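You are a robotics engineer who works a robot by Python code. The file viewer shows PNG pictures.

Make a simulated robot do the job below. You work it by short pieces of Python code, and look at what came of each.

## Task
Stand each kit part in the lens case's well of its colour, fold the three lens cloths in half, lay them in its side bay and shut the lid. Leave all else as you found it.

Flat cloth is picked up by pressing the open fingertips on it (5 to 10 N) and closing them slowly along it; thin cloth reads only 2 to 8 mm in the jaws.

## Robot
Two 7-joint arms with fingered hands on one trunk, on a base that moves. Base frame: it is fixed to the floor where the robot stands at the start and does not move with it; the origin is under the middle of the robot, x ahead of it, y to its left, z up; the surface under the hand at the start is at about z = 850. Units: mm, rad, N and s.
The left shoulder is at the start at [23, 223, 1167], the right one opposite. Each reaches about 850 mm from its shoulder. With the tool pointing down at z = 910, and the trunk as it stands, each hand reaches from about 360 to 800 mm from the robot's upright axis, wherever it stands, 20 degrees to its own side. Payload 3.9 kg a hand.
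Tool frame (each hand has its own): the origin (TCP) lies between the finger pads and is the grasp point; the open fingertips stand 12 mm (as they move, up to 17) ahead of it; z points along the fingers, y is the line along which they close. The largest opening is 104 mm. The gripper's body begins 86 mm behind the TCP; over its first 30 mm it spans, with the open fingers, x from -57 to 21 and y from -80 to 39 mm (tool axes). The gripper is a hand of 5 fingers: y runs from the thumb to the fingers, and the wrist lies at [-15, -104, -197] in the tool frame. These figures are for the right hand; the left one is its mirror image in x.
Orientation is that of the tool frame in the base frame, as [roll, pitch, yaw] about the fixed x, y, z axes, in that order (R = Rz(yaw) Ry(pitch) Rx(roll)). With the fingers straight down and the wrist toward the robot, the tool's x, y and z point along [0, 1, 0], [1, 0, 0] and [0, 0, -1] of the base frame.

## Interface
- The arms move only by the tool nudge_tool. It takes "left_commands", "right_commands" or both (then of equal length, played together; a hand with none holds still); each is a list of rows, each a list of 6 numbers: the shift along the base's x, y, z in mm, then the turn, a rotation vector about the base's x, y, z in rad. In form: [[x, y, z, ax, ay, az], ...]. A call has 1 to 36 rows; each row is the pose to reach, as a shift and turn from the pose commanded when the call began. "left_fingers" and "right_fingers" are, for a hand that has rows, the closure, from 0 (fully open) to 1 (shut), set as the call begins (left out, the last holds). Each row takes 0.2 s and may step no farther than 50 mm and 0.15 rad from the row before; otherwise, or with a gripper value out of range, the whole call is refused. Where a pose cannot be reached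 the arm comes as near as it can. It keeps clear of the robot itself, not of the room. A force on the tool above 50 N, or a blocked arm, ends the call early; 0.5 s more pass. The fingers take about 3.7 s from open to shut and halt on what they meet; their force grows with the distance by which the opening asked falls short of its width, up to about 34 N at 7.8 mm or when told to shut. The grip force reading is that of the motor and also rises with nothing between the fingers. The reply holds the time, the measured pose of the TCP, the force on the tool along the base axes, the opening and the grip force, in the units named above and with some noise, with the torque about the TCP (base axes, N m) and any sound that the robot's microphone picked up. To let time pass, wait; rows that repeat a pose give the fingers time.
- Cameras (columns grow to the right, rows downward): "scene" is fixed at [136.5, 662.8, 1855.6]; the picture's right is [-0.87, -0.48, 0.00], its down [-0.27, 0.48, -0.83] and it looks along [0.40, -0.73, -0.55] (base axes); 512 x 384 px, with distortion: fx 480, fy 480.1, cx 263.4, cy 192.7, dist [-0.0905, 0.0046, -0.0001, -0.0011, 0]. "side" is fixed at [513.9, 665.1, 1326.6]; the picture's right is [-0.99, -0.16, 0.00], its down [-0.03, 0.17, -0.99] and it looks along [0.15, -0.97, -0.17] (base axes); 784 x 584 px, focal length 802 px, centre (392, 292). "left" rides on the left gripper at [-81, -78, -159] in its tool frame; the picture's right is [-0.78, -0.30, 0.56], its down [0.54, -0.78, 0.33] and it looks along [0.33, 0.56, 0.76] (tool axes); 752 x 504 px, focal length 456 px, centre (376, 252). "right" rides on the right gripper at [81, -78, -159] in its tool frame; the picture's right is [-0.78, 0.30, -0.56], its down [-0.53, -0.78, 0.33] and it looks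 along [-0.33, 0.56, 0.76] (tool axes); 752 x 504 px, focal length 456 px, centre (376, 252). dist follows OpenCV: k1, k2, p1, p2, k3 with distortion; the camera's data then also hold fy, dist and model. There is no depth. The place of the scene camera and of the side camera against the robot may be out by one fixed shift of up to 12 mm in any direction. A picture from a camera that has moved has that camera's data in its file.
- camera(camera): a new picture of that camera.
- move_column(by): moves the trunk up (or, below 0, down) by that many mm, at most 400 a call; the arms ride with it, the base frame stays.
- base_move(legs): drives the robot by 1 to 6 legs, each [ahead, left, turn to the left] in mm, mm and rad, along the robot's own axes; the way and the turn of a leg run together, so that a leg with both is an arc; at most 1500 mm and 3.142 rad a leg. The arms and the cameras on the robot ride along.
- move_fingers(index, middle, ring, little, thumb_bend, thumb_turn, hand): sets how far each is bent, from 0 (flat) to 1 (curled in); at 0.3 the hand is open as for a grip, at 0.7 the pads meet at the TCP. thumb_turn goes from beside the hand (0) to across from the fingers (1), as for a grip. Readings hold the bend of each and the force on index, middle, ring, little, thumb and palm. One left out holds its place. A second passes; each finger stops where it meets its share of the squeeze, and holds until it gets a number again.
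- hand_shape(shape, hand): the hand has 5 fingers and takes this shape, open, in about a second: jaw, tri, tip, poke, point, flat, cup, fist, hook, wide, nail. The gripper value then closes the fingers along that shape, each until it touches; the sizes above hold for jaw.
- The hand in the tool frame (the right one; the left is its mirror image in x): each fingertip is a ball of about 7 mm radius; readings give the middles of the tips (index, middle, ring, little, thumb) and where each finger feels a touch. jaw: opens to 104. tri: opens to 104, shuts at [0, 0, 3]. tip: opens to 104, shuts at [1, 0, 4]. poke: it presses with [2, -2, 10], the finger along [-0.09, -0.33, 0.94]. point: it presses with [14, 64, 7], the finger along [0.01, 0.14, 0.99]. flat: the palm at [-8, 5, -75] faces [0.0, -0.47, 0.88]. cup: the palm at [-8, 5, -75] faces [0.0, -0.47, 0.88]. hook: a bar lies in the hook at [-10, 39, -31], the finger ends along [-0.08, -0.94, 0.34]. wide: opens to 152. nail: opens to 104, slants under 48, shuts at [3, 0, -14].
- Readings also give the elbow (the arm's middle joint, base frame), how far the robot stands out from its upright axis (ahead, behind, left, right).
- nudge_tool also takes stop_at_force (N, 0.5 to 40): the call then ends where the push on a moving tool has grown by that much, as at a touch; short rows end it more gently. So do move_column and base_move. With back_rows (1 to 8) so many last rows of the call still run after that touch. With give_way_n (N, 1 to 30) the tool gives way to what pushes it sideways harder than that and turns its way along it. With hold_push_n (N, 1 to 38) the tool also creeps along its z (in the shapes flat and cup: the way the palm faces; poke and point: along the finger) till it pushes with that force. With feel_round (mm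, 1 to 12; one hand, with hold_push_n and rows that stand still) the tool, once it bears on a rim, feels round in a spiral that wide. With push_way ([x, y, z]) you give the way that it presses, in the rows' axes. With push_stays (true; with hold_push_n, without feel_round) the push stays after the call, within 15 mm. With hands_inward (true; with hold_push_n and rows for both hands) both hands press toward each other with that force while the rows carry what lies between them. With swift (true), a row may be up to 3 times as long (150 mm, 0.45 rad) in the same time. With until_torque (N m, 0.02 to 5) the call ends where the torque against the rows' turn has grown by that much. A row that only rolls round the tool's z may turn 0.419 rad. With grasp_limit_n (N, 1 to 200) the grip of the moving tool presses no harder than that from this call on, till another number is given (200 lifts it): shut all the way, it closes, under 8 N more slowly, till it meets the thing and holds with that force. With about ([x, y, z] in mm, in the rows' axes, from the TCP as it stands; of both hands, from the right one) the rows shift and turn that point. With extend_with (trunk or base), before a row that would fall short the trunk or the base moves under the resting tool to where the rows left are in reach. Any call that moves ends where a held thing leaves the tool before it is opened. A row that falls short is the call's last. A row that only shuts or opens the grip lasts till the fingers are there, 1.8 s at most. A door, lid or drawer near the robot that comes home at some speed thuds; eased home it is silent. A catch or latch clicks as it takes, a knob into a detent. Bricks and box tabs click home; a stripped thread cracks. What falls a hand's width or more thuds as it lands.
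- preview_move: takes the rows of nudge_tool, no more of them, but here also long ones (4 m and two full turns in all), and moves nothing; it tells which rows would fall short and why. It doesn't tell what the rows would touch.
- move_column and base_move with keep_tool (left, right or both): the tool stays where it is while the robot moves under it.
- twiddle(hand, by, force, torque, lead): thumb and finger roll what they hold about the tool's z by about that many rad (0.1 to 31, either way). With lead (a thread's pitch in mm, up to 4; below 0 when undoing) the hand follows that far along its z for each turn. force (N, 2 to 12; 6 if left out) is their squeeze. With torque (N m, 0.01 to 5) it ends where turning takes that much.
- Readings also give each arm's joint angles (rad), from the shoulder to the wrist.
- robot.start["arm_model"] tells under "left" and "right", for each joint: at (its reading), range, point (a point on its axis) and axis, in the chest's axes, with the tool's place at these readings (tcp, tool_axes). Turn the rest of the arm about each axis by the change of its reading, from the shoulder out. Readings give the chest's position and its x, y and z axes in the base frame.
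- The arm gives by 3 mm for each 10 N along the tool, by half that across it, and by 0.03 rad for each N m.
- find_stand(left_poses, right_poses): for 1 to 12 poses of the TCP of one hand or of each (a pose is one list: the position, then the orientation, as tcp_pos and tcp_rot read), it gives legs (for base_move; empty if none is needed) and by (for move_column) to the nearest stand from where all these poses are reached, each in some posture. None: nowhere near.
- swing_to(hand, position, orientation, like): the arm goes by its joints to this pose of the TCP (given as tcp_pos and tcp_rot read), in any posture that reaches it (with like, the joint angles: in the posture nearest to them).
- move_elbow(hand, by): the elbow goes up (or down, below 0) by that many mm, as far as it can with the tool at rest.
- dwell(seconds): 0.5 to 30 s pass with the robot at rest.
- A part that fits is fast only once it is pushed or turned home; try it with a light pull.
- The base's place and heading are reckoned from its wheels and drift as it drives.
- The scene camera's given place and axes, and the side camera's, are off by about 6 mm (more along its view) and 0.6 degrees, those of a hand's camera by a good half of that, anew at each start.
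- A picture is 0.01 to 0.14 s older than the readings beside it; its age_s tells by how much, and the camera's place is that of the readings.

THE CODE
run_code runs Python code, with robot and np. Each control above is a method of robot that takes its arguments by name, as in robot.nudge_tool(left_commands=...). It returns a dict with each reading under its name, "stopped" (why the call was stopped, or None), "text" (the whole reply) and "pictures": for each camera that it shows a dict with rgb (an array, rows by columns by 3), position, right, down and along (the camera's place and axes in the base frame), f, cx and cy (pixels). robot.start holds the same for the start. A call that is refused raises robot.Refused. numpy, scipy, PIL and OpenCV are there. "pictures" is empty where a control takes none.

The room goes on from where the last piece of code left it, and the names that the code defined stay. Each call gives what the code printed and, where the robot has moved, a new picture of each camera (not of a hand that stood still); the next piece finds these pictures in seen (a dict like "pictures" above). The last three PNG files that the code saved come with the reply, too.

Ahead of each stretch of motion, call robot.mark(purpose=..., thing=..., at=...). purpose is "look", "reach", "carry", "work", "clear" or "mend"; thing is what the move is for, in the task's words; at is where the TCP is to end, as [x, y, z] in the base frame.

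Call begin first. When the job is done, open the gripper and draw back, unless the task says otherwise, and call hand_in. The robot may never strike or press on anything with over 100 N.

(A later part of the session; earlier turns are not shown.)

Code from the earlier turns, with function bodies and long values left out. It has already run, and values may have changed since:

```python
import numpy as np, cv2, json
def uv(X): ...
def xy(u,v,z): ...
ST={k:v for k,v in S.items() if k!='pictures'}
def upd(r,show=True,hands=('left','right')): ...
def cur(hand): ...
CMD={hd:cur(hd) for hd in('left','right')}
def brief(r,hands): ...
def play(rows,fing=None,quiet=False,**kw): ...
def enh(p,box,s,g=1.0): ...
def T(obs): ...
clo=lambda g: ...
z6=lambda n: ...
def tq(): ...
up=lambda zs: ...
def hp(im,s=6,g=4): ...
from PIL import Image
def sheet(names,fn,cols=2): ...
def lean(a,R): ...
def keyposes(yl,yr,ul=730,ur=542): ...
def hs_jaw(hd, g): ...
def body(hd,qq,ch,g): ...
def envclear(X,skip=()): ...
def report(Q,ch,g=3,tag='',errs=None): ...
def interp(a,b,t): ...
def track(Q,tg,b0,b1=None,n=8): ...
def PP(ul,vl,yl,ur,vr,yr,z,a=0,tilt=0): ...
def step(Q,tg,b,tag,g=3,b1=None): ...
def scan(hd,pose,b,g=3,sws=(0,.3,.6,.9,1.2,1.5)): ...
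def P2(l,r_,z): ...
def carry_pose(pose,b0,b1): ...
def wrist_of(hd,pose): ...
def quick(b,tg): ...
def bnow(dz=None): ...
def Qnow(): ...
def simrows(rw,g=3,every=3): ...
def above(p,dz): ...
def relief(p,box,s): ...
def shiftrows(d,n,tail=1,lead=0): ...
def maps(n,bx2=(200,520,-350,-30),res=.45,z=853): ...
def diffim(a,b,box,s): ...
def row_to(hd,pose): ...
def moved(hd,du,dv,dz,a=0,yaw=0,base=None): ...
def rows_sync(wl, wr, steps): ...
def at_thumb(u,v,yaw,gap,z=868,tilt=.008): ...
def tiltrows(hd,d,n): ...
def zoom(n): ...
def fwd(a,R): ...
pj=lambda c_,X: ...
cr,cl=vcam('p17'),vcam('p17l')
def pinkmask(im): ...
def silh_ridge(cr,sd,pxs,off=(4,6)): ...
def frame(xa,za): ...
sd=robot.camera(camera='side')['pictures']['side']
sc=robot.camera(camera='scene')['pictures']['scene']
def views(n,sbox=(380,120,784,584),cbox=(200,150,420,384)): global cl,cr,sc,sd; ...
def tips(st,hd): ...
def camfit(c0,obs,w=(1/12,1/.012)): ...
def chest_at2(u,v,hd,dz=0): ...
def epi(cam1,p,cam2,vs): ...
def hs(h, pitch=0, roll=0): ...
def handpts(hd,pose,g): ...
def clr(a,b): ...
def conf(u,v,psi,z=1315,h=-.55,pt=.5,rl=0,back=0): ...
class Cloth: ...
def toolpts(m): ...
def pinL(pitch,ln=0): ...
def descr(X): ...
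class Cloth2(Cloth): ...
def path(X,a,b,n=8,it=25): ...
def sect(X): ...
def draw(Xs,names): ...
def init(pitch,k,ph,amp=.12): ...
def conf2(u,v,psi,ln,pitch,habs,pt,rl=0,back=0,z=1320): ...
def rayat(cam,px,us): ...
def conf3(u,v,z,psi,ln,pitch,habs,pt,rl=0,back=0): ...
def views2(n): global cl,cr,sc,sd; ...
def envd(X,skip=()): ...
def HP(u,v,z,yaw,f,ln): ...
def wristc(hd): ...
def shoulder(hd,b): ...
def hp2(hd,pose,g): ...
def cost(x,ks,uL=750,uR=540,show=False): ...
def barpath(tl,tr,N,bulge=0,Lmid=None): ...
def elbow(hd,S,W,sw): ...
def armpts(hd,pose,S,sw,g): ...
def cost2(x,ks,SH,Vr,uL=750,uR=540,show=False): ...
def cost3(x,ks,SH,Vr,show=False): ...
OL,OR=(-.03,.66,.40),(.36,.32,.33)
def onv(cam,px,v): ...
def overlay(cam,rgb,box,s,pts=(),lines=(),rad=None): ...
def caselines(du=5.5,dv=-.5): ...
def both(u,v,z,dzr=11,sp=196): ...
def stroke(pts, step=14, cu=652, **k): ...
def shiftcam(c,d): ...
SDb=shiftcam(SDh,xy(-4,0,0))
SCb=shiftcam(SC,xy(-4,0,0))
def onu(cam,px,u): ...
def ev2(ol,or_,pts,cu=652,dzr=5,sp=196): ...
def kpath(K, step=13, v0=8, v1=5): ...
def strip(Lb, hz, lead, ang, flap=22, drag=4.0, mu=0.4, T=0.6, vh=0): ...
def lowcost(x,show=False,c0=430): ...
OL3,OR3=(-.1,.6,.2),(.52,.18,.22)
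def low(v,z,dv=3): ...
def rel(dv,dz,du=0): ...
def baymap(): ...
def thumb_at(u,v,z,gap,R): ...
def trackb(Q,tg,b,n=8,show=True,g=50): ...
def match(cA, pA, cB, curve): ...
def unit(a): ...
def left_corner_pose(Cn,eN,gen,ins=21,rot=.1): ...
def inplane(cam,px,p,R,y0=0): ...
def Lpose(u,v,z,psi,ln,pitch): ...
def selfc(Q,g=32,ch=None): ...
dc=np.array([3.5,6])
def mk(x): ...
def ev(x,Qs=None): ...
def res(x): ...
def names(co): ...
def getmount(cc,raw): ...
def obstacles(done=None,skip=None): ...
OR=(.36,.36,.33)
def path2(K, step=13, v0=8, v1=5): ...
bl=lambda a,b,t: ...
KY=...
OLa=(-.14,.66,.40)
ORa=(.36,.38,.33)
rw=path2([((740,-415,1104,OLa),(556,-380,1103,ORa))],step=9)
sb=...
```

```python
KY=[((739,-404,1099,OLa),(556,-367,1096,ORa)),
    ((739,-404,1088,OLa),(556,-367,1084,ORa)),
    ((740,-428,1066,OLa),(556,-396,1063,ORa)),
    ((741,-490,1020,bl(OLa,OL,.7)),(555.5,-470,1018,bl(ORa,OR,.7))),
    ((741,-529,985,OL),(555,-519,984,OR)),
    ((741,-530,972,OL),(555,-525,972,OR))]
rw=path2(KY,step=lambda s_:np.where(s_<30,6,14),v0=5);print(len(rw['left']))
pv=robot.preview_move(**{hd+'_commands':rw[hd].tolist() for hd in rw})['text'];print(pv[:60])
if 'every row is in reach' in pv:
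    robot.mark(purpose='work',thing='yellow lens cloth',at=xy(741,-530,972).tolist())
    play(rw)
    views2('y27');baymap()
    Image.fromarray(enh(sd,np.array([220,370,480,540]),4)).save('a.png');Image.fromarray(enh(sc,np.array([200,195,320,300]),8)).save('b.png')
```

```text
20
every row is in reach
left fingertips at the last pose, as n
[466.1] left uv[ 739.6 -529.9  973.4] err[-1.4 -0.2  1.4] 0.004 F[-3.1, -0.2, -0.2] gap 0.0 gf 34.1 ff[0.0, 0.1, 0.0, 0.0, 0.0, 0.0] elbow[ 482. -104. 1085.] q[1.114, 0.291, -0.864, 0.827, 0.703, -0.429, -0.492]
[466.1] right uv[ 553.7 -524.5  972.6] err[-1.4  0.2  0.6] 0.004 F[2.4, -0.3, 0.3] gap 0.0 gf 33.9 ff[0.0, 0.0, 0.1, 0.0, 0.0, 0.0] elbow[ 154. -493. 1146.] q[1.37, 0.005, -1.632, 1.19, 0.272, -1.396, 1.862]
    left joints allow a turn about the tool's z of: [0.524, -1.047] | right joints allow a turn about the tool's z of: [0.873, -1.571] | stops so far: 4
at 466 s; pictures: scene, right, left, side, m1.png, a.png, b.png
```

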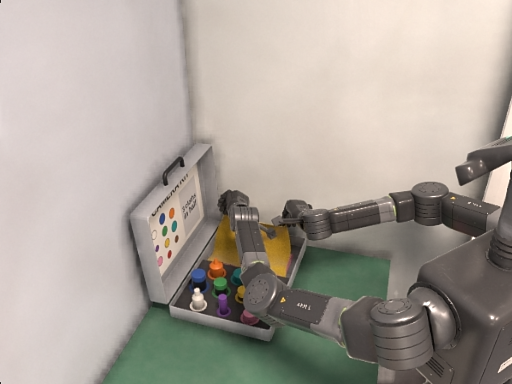

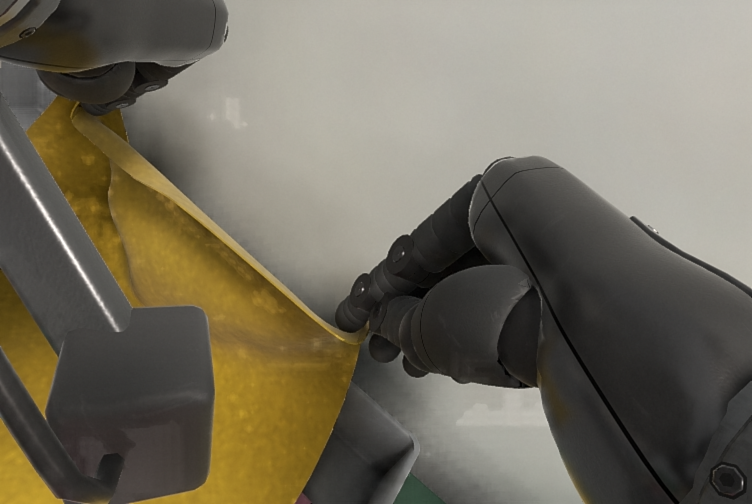

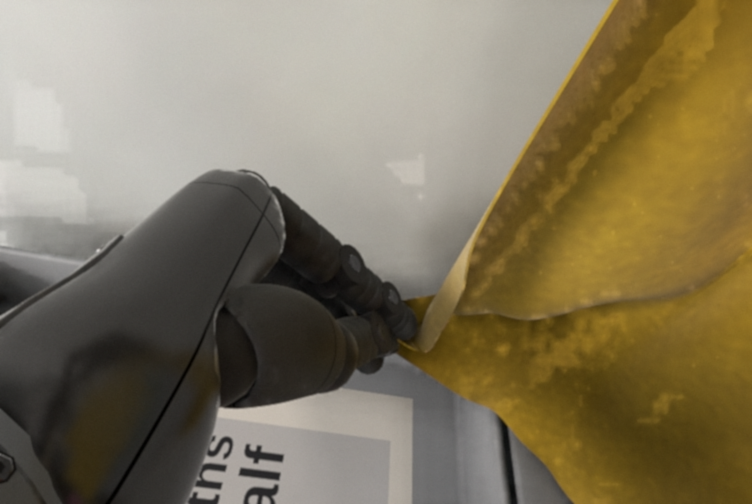

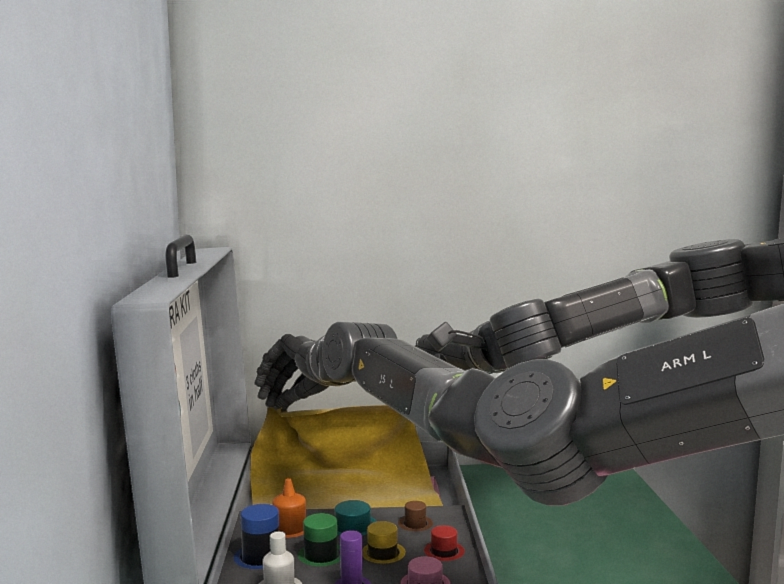

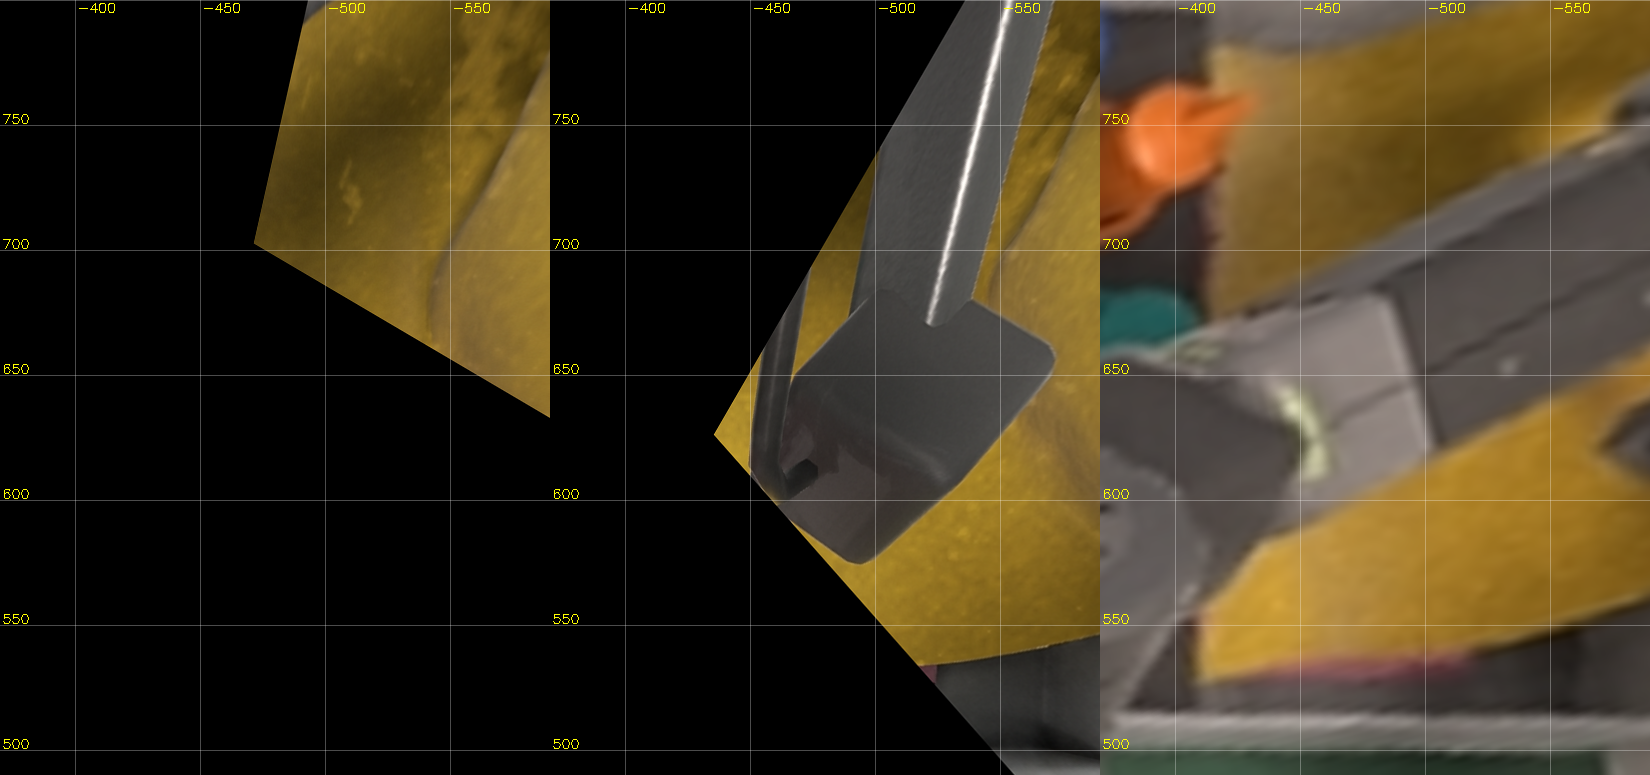

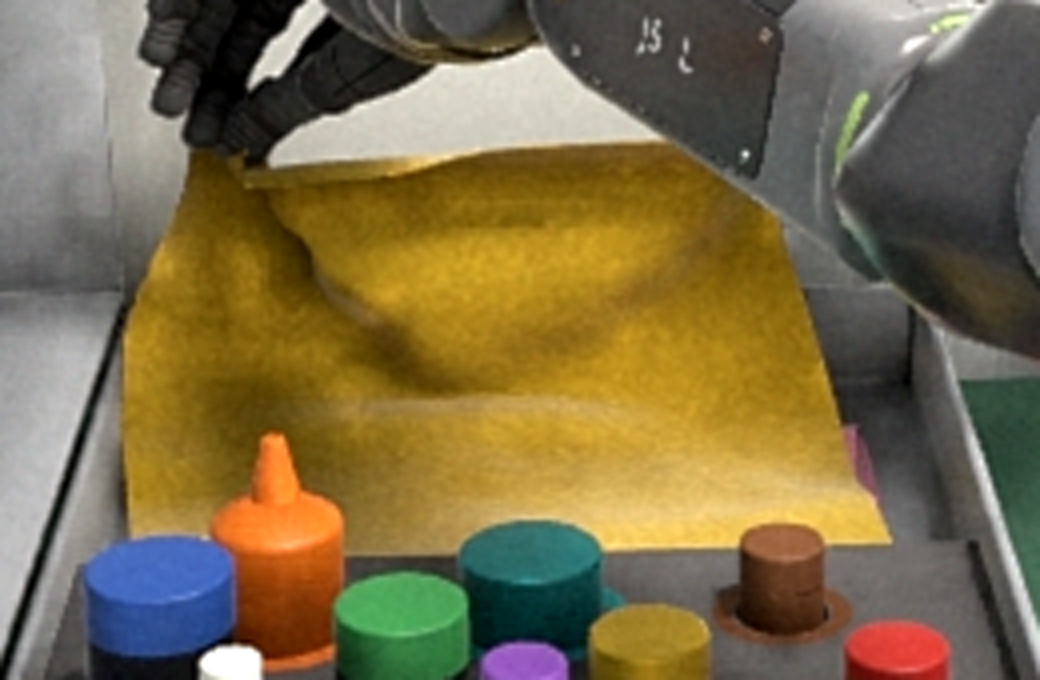

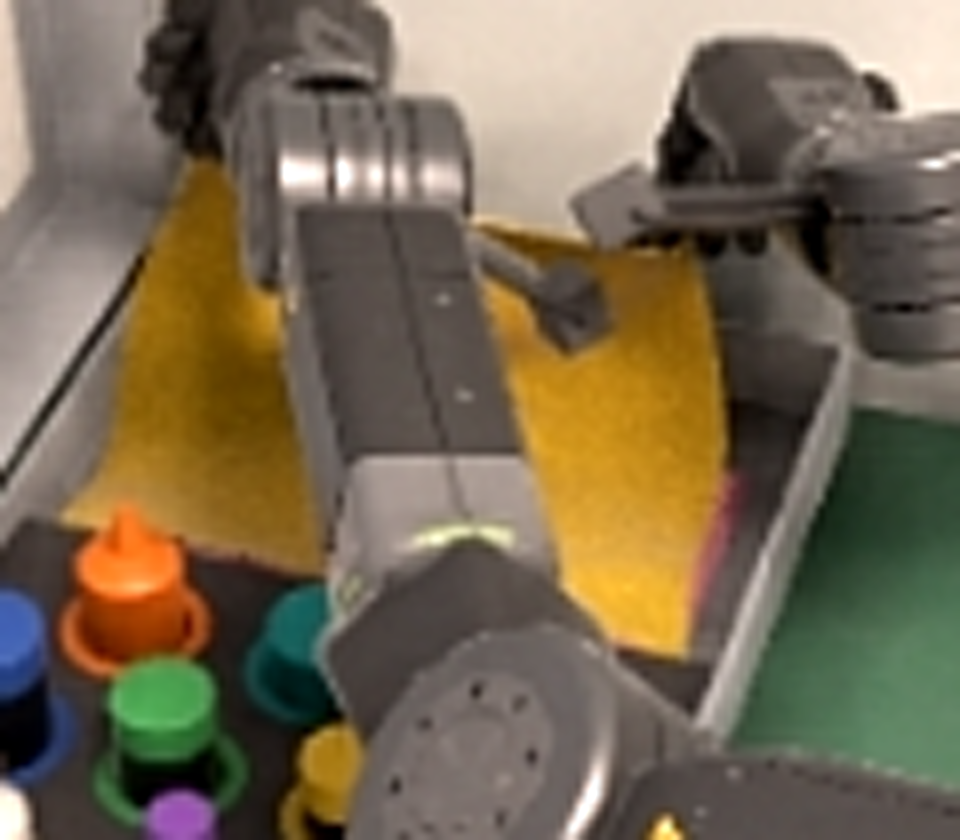

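```python
KY=[((741,-523,957,OL),(555,-520,957,OR)),
    ((742,-497,936,bl(OL,OL3,.3)),(555,-496,936,bl(OR,OR3,.3))),
    ((742,-467,915,bl(OL,OL3,.75)),(555.5,-467,915,bl(OR,OR3,.75))),
    ((742,-449,903,OL3),(556,-449,902,OR3))]
rw=path2(KY,step=11)
pv=robot.preview_move(**{hd+'_commands':rw[hd].tolist() for hd in rw})['text'];print(pv[:60])
if 'every row is in reach' in pv:
    robot.mark(purpose='work',thing='yellow lens cloth (fold in half)',at=xy(742,-449,903).tolist())
    play(rw)
    views2('y28');baymap()
    Image.fromarray(enh(sd,np.array([220,400,480,540]),4)).save('a.png')
```

```text
every row is in reach
left fingertips at the last pose, as n
[468.9] left uv[ 739.9 -448.5  904.3] err[-2.1 -0.   1.3] 0.003 F[-3.4, -0.6, -0.5] gap 0.0 gf 34.1 ff[0.0, 0.0, 0.0, 0.1, 0.0, 0.0] elbow[ 501.  -46. 1076.] q[1.056, 0.471, -0.984, 0.972, 0.918, -0.576, -0.651]
[468.9] right uv[ 555.  -448.8  902.4] err[-1.   0.   0.4] 0.001 F[2.7, 0.4, 0.2] gap 0.0 gf 34.4 ff[0.1, 0.0, 0.0, 0.0, 0.0, 0.1] elbow[ 178. -445. 1114.] q[1.258, -0.15, -1.606, 1.049, 0.339, -1.395, 1.679]
    left joints allow a turn about the tool's z of: [0.698, -1.047] | right joints allow a turn about the tool's z of: [0.524, -1.222] | stops so far: 4
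at 469 s; pictures: scene, right, left, side, m1.png, a.png
```

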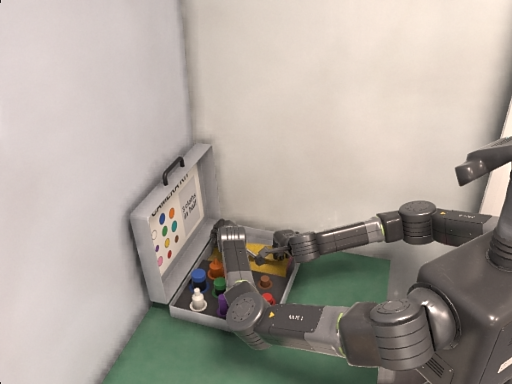

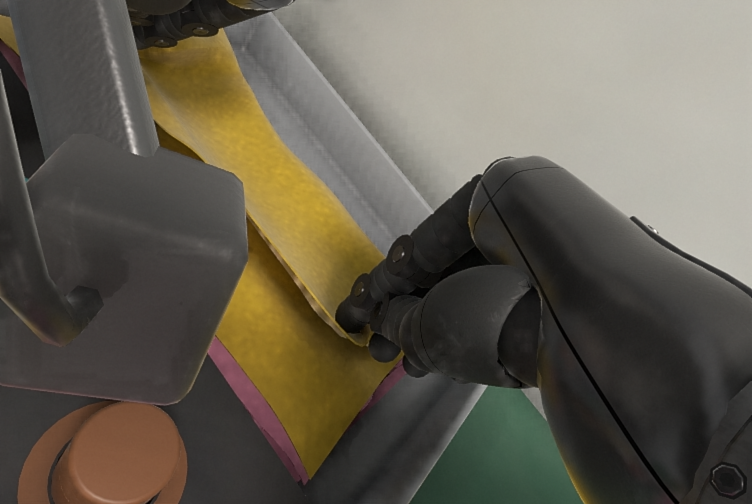

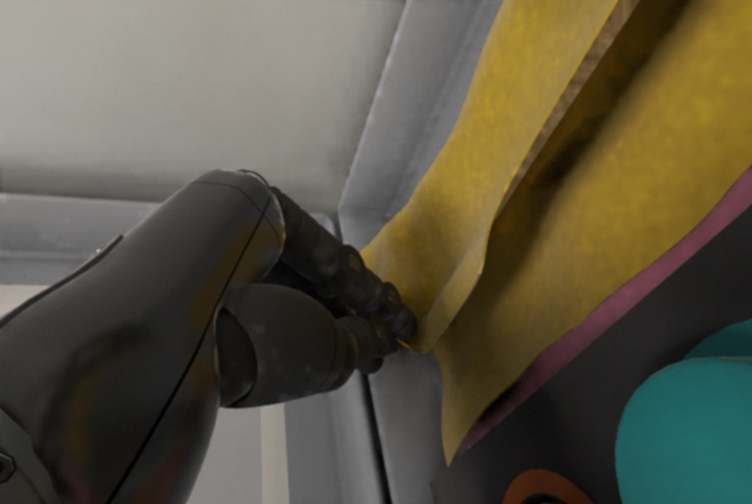

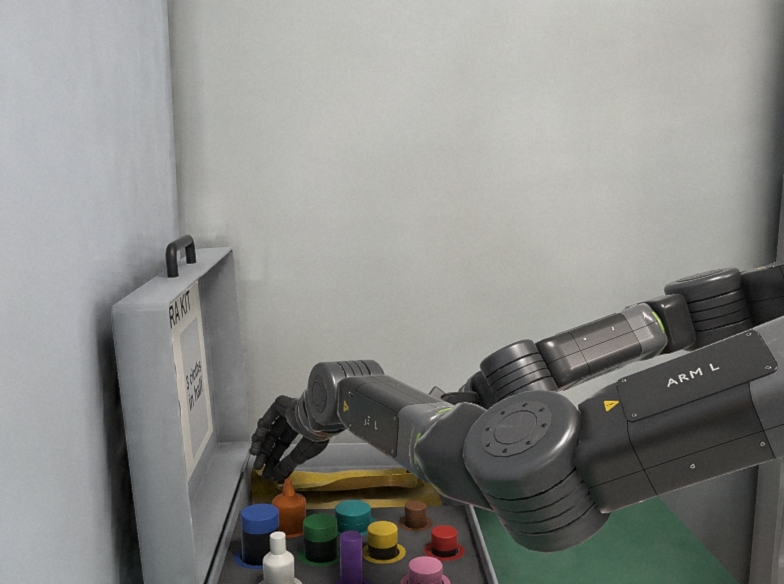

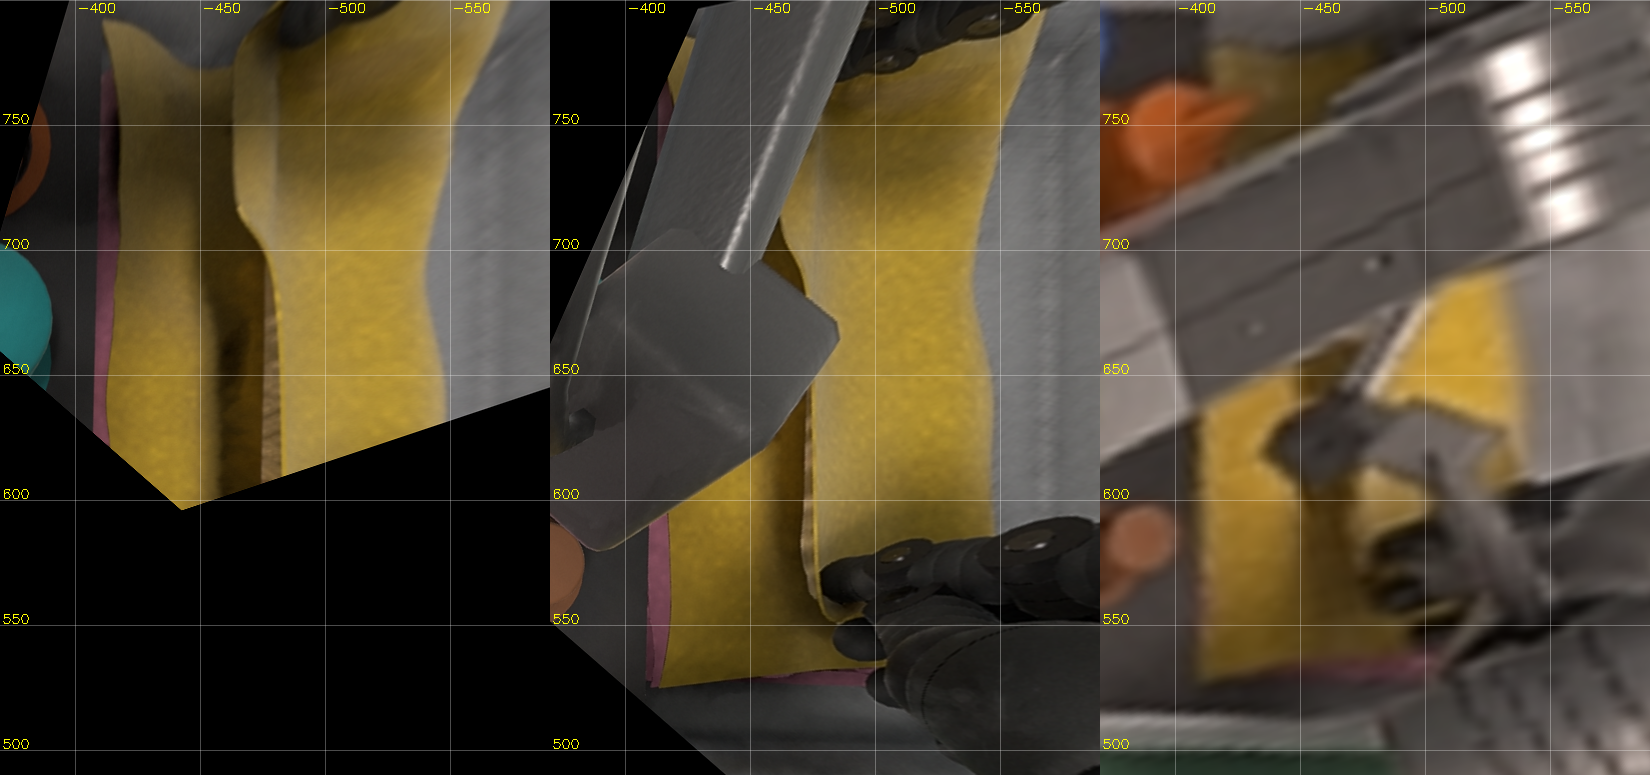

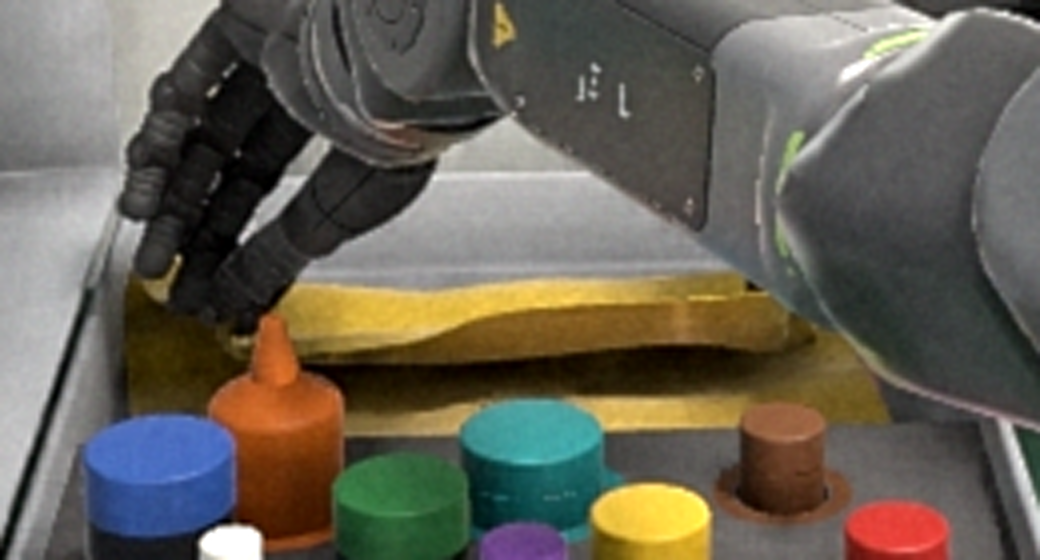

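```python
rw=path2([((742,-437,893,OL3),(556,-438,892,OR3))],step=6,v0=5,v1=4);print(len(rw['left']))
robot.mark(purpose='work',thing='yellow lens cloth (fold in half)',at=xy(742,-437,893).tolist())
r_=play(rw,stop_at_force=4)
robot.mark(purpose='clear',thing='yellow lens cloth',at=xy(742,-437,893).tolist())
play({'left':[np.zeros(6)],'right':[np.zeros(6)]},{'left':clo(27),'right':clo(30)})
views2('y29');baymap()
Image.fromarray(enh(sd,np.array([220,400,480,540]),4)).save('a.png')
```

```text
3
[470.1] left uv[ 740.1 -436.6  894.2] err[-2.  -0.   1.2] 0.003 F[-3.2, -0.3, -0.6] gap 0.0 gf 33.6 ff[0.1, 0.0, 0.0, 0.0, 0.1, 0.0] elbow[ 501.  -35. 1070.] q[1.025, 0.501, -0.981, 1.002, 0.916, -0.562, -0.648]
[470.1] right uv[ 555.3 -437.5  892.5] err[-0.8  0.4  0.5] 0.002 F[2.5, 0.3, 0.0] gap 0.0 gf 34.1 ff[0.0, 0.0, 0.0, 0.1, 0.0, 0.0] elbow[ 180. -436. 1108.] q[1.237, -0.175, -1.616, 1.033, 0.321, -1.395, 1.698]
    left joints allow a turn about the tool's z of: [0.698, -1.047] | right joints allow a turn about the tool's z of: [0.349, -1.222] | stops so far: 4
[471.5] left uv[ 740.6 -436.8  894.2] err[-1.5 -0.1  1.2] 0.002 F[-0.7, 0.0, -0.8] gap 27.0 gf 0.1 ff[0.0, 0.0, 0.0, 0.1, 0.0, 0.0] elbow[ 501.  -35. 1070.] q[1.026, 0.499, -0.981, 1.0, 0.918, -0.562, -0.651]
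[471.5] right uv[ 554.9 -437.7  892.5] err[-1.2  0.1  0.5] 0.002 F[0.2, 0.0, 0.2] gap 30.3 gf 0.0 ff[0.1, 0.0, 0.0, 0.0, 0.1, 0.0] elbow[ 180. -437. 1108.] q[1.237, -0.173, -1.616, 1.035, 0.323, -1.396, 1.696]
    left_mean force: [-1.54, -0.15, -0.73] | right_mean force: [1.08, 0.14, 0.07] | left joints allow a turn about the tool's z of: [0.698, -1.047] | right joints allow a turn about the tool's z of: [0.349, -1.222] | stops so far: 4
at 471 s; pictures: scene, right, left, side, m1.png, a.png
```

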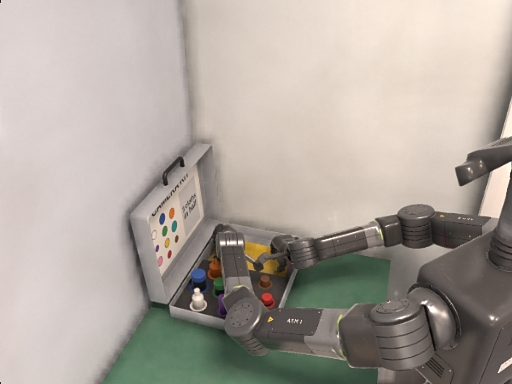

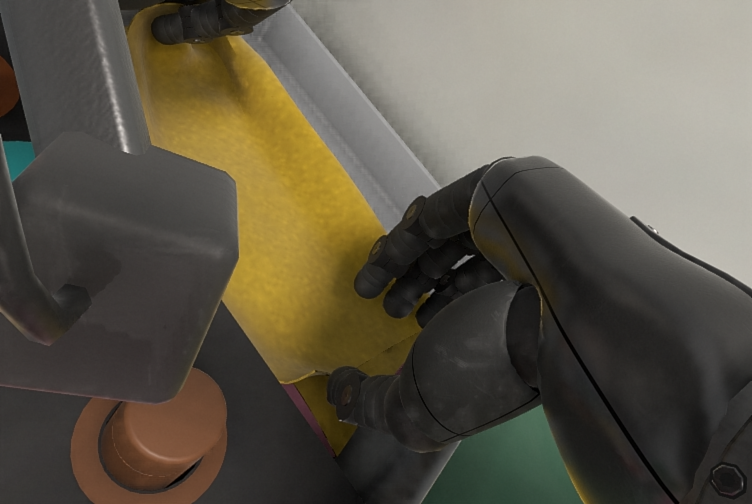

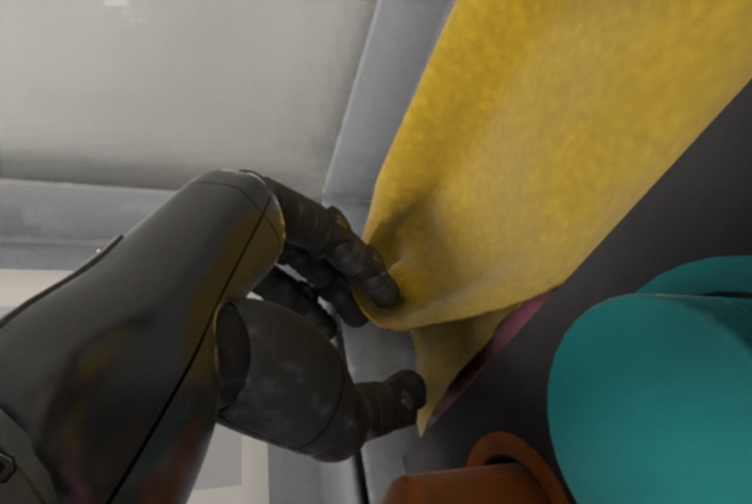

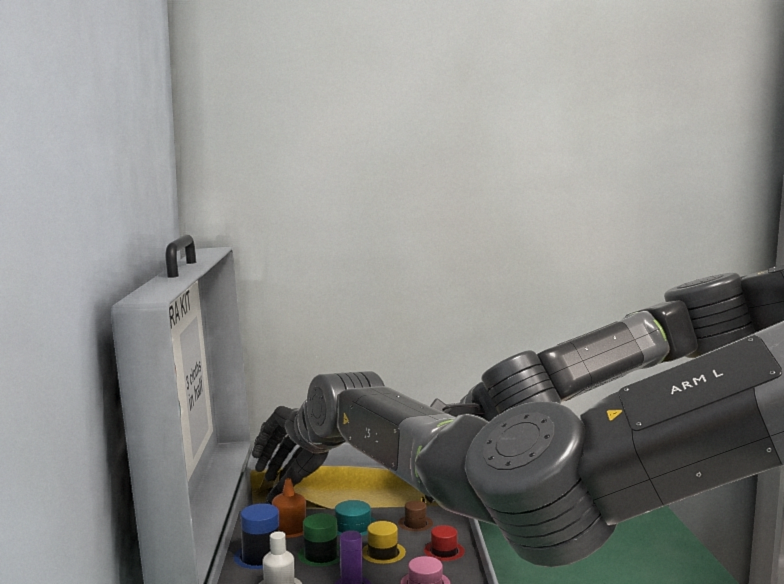

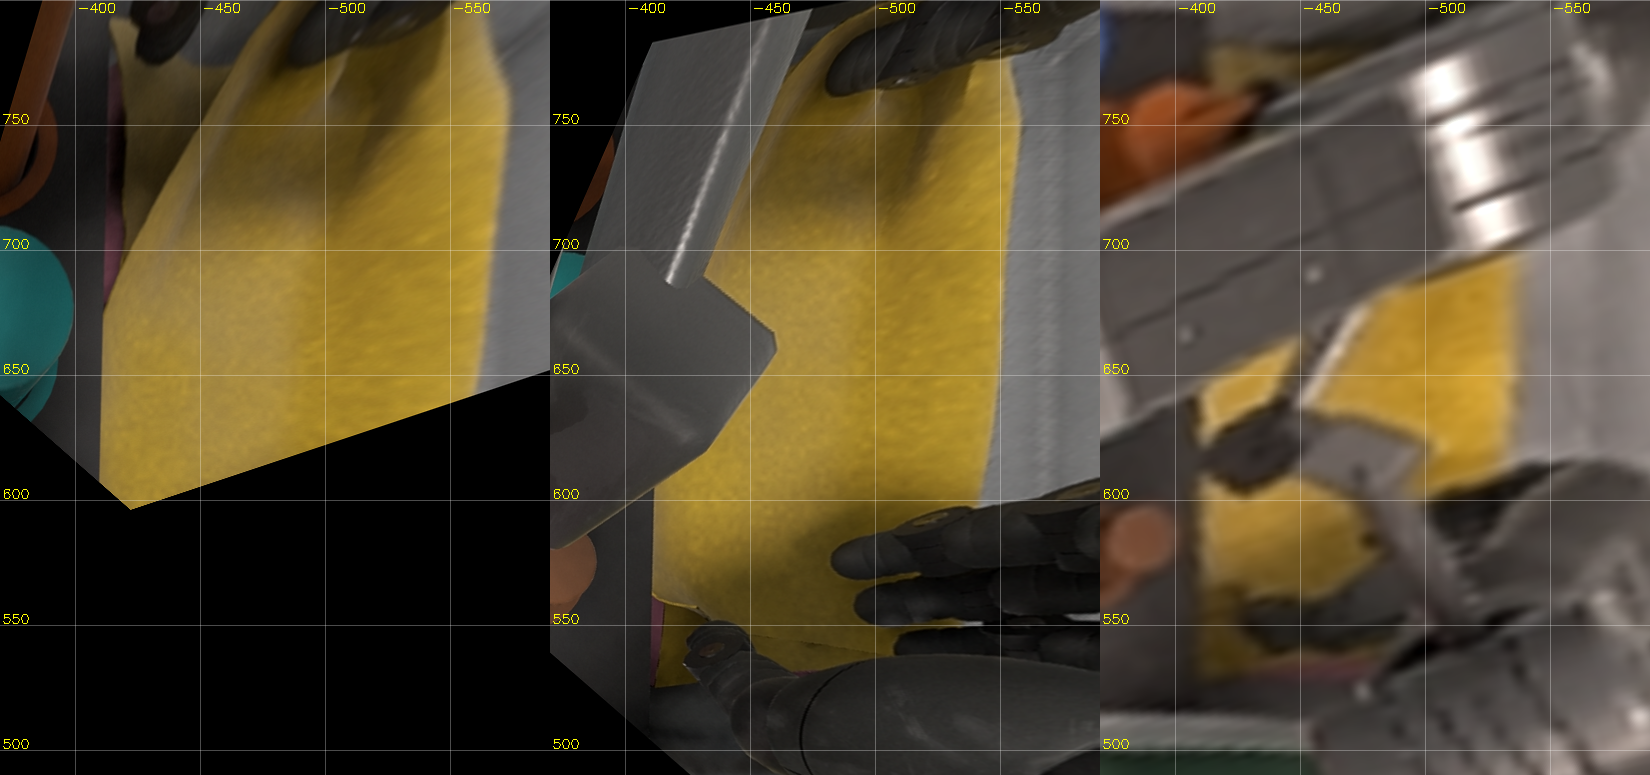

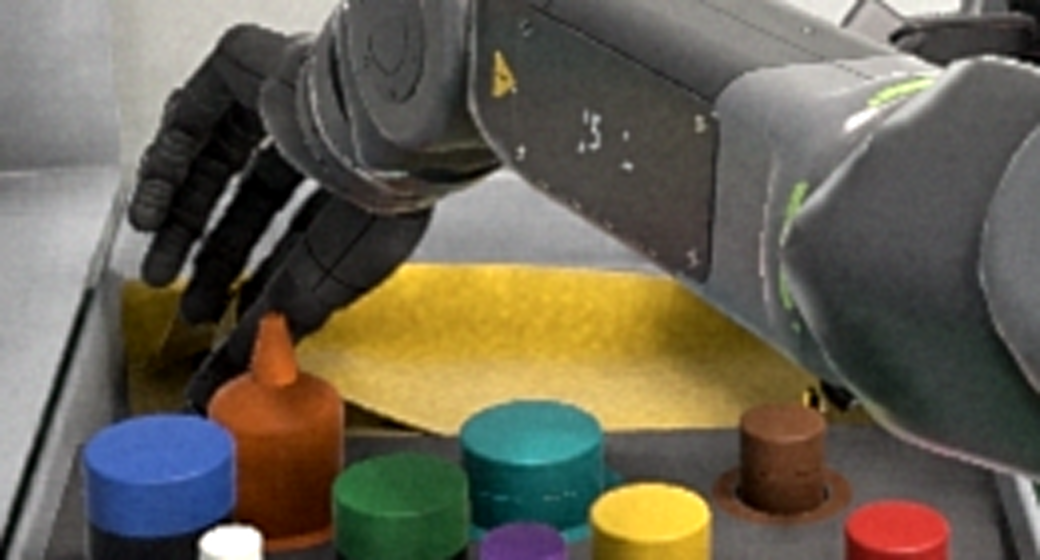

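```python
Image.fromarray(overlay(cl,cl['rgb'],np.array([300,200,560,450]),4,pts=tips(ST,'left'))).save('a.png')
Image.fromarray(enh(cr,np.array([110,0,310,150]),5,.7)).save('b.png')
Image.fromarray(overlay(SDb,sd['rgb'],np.array([240,440,340,520]),10,pts=tips(ST,'left'))).save('c.png')
print(uv(tips(ST,'right')).round(),uv(tips(ST,'left')).round())
for d_ in [(0,10,2),(3,18,5),(5,25,10),(5,30,20),(5,35,35)]:
    print(d_,envclear(handpts('left',(CMD['left'][0]+xy(*d_),CMD['left'][1]),27)),envclear(handpts('left',(CMD['left'][0]+xy(*d_),CMD['left'][1]),14)))
```

```text
[[ 572. -454.  895.]
 [ 556. -462.  895.]
 [ 543. -472.  897.]
 [ 529. -478.  909.]
 [ 544. -418.  883.]] [[ 736. -458.  891.]
 [ 750. -457.  901.]
 [ 762. -457.  913.]
 [ 766. -456.  933.]
 [ 743. -416.  888.]]
(0, 10, 2) 6foam#16 11foam#16
(3, 18, 5) 5orange#18 7orange#18
(5, 25, 10) 2orange#18 5orange#18
(5, 30, 20) -0orange#18 2orange#18
(5, 35, 35) 10orange#17 12orange#18
at 471 s; pictures: a.png, b.png, c.png
```

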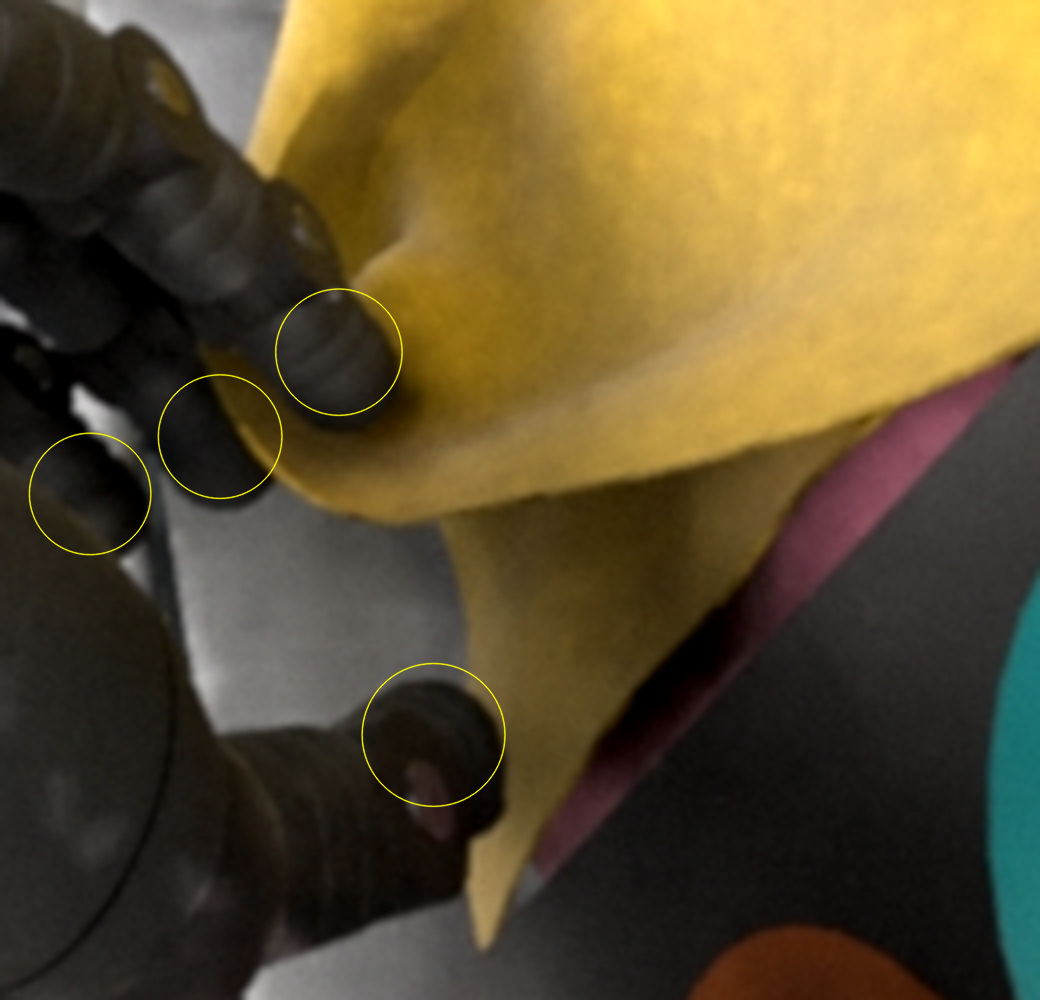

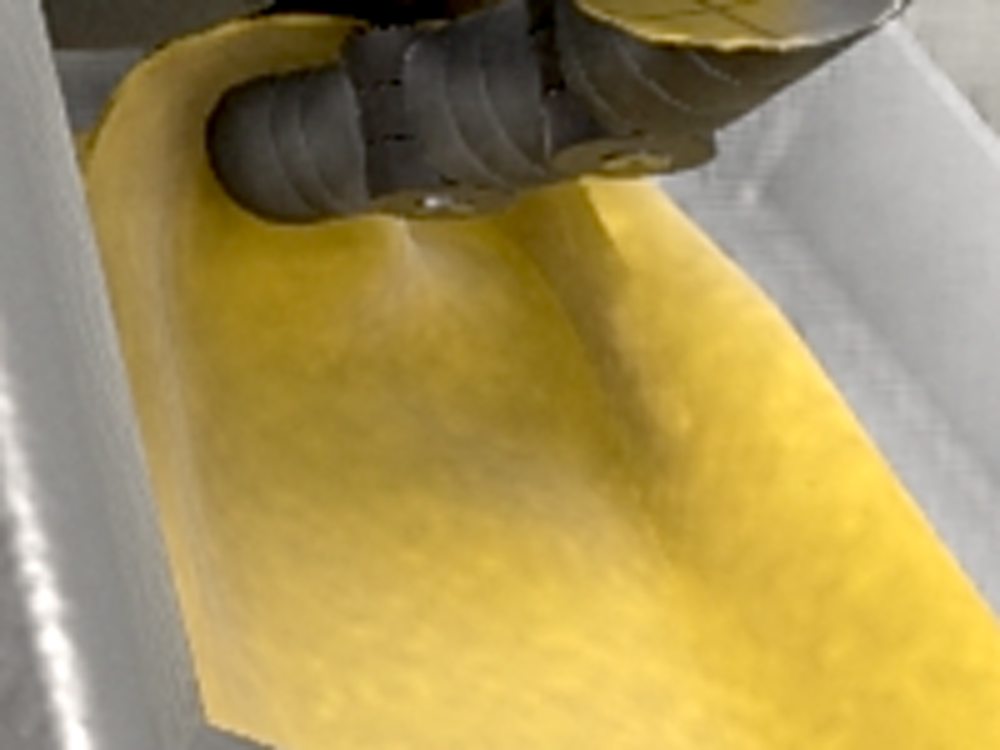

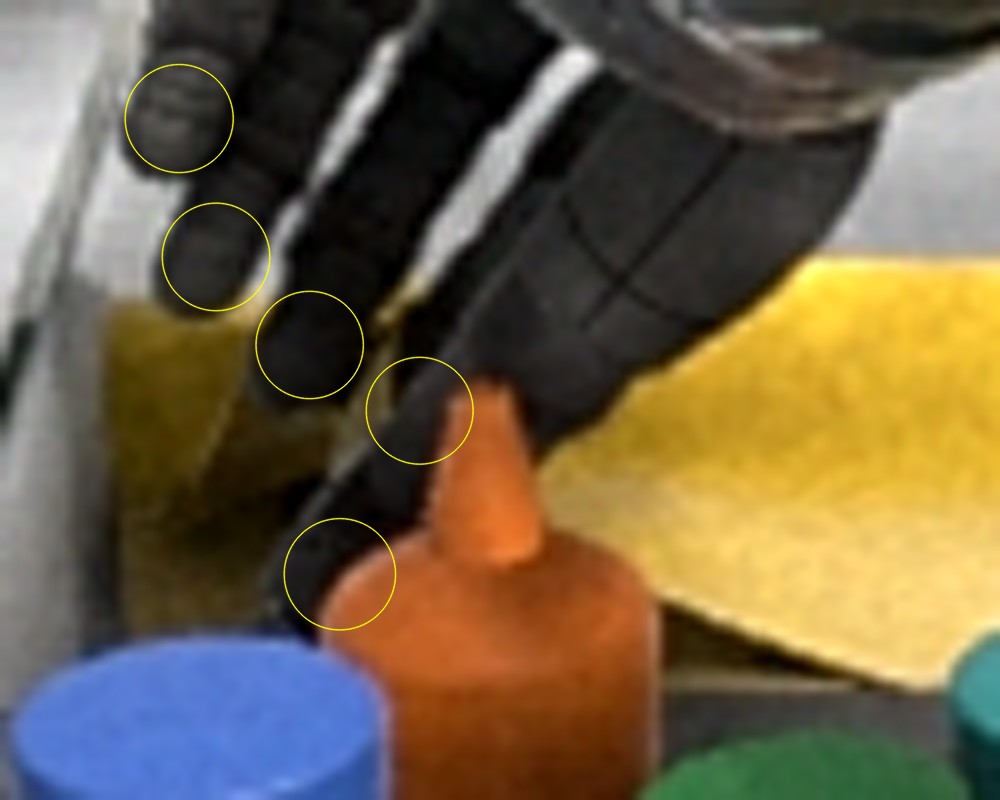

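```python
print({k:v for k,v in ST.items() if k.startswith('left') and ('bend' in k or 'finger' in k)})
robot.mark(purpose='clear',thing='yellow lens cloth',at=cur('left')[0].tolist())
b_=[v for k,v in ST.items() if k.startswith('left') and 'bend' in k][0];print(b_)
```

```text
{'left_finger_gap': 27.0, 'left_bend': [0.59, 0.6, 0.6, 0.6, 0.6, 1.0], 'left_finger forces': [0.0, 0.0, 0.0, 0.1, 0.0, 0.0], 'left_fingertips': [[-6.0, 21.2, 4.1], [11.2, 20.0, 3.4], [27.9, 21.0, 0.0], [42.3, 22.5, -13.7], [-1.5, -22.0, 3.1]]}
[0.59, 0.6, 0.6, 0.6, 0.6, 1.0]
at 471 s; pictures: none, as the robot has not moved
```

```python
r_=upd(robot.move_fingers(index=.68,middle=.47,ring=.47,little=.5,hand='left'),False);brief(r_,['left'])
views2('y30');baymap()
Image.fromarray(overlay(cl,cl['rgb'],np.array([300,200,560,450]),4,pts=tips(ST,'left'))).save('a.png');print(uv(tips(ST,'left')).round())
```

```text
[472.4] left uv[ 740.4 -436.9  894.1] err[-1.6 -0.2  1.1] 0.002 F[-0.6, 0.0, -0.7] gap 17.1 gf 0.0 ff[0.1, 0.0, 0.1, 0.1, 0.1, 0.0] elbow[ 501.  -35. 1070.] q[1.026, 0.499, -0.981, 1.0, 0.918, -0.562, -0.651]
    left_mean force: [-0.61, 0.03, -0.84] | right_mean force: [0.17, 0.02, 0.12] | stops so far: 4
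[[ 737. -447.  889.]
 [ 748. -474.  902.]
 [ 760. -472.  916.]
 [ 765. -470.  933.]
 [ 743. -416.  888.]]
at 472 s; pictures: scene, left, side, m1.png, a.png
```

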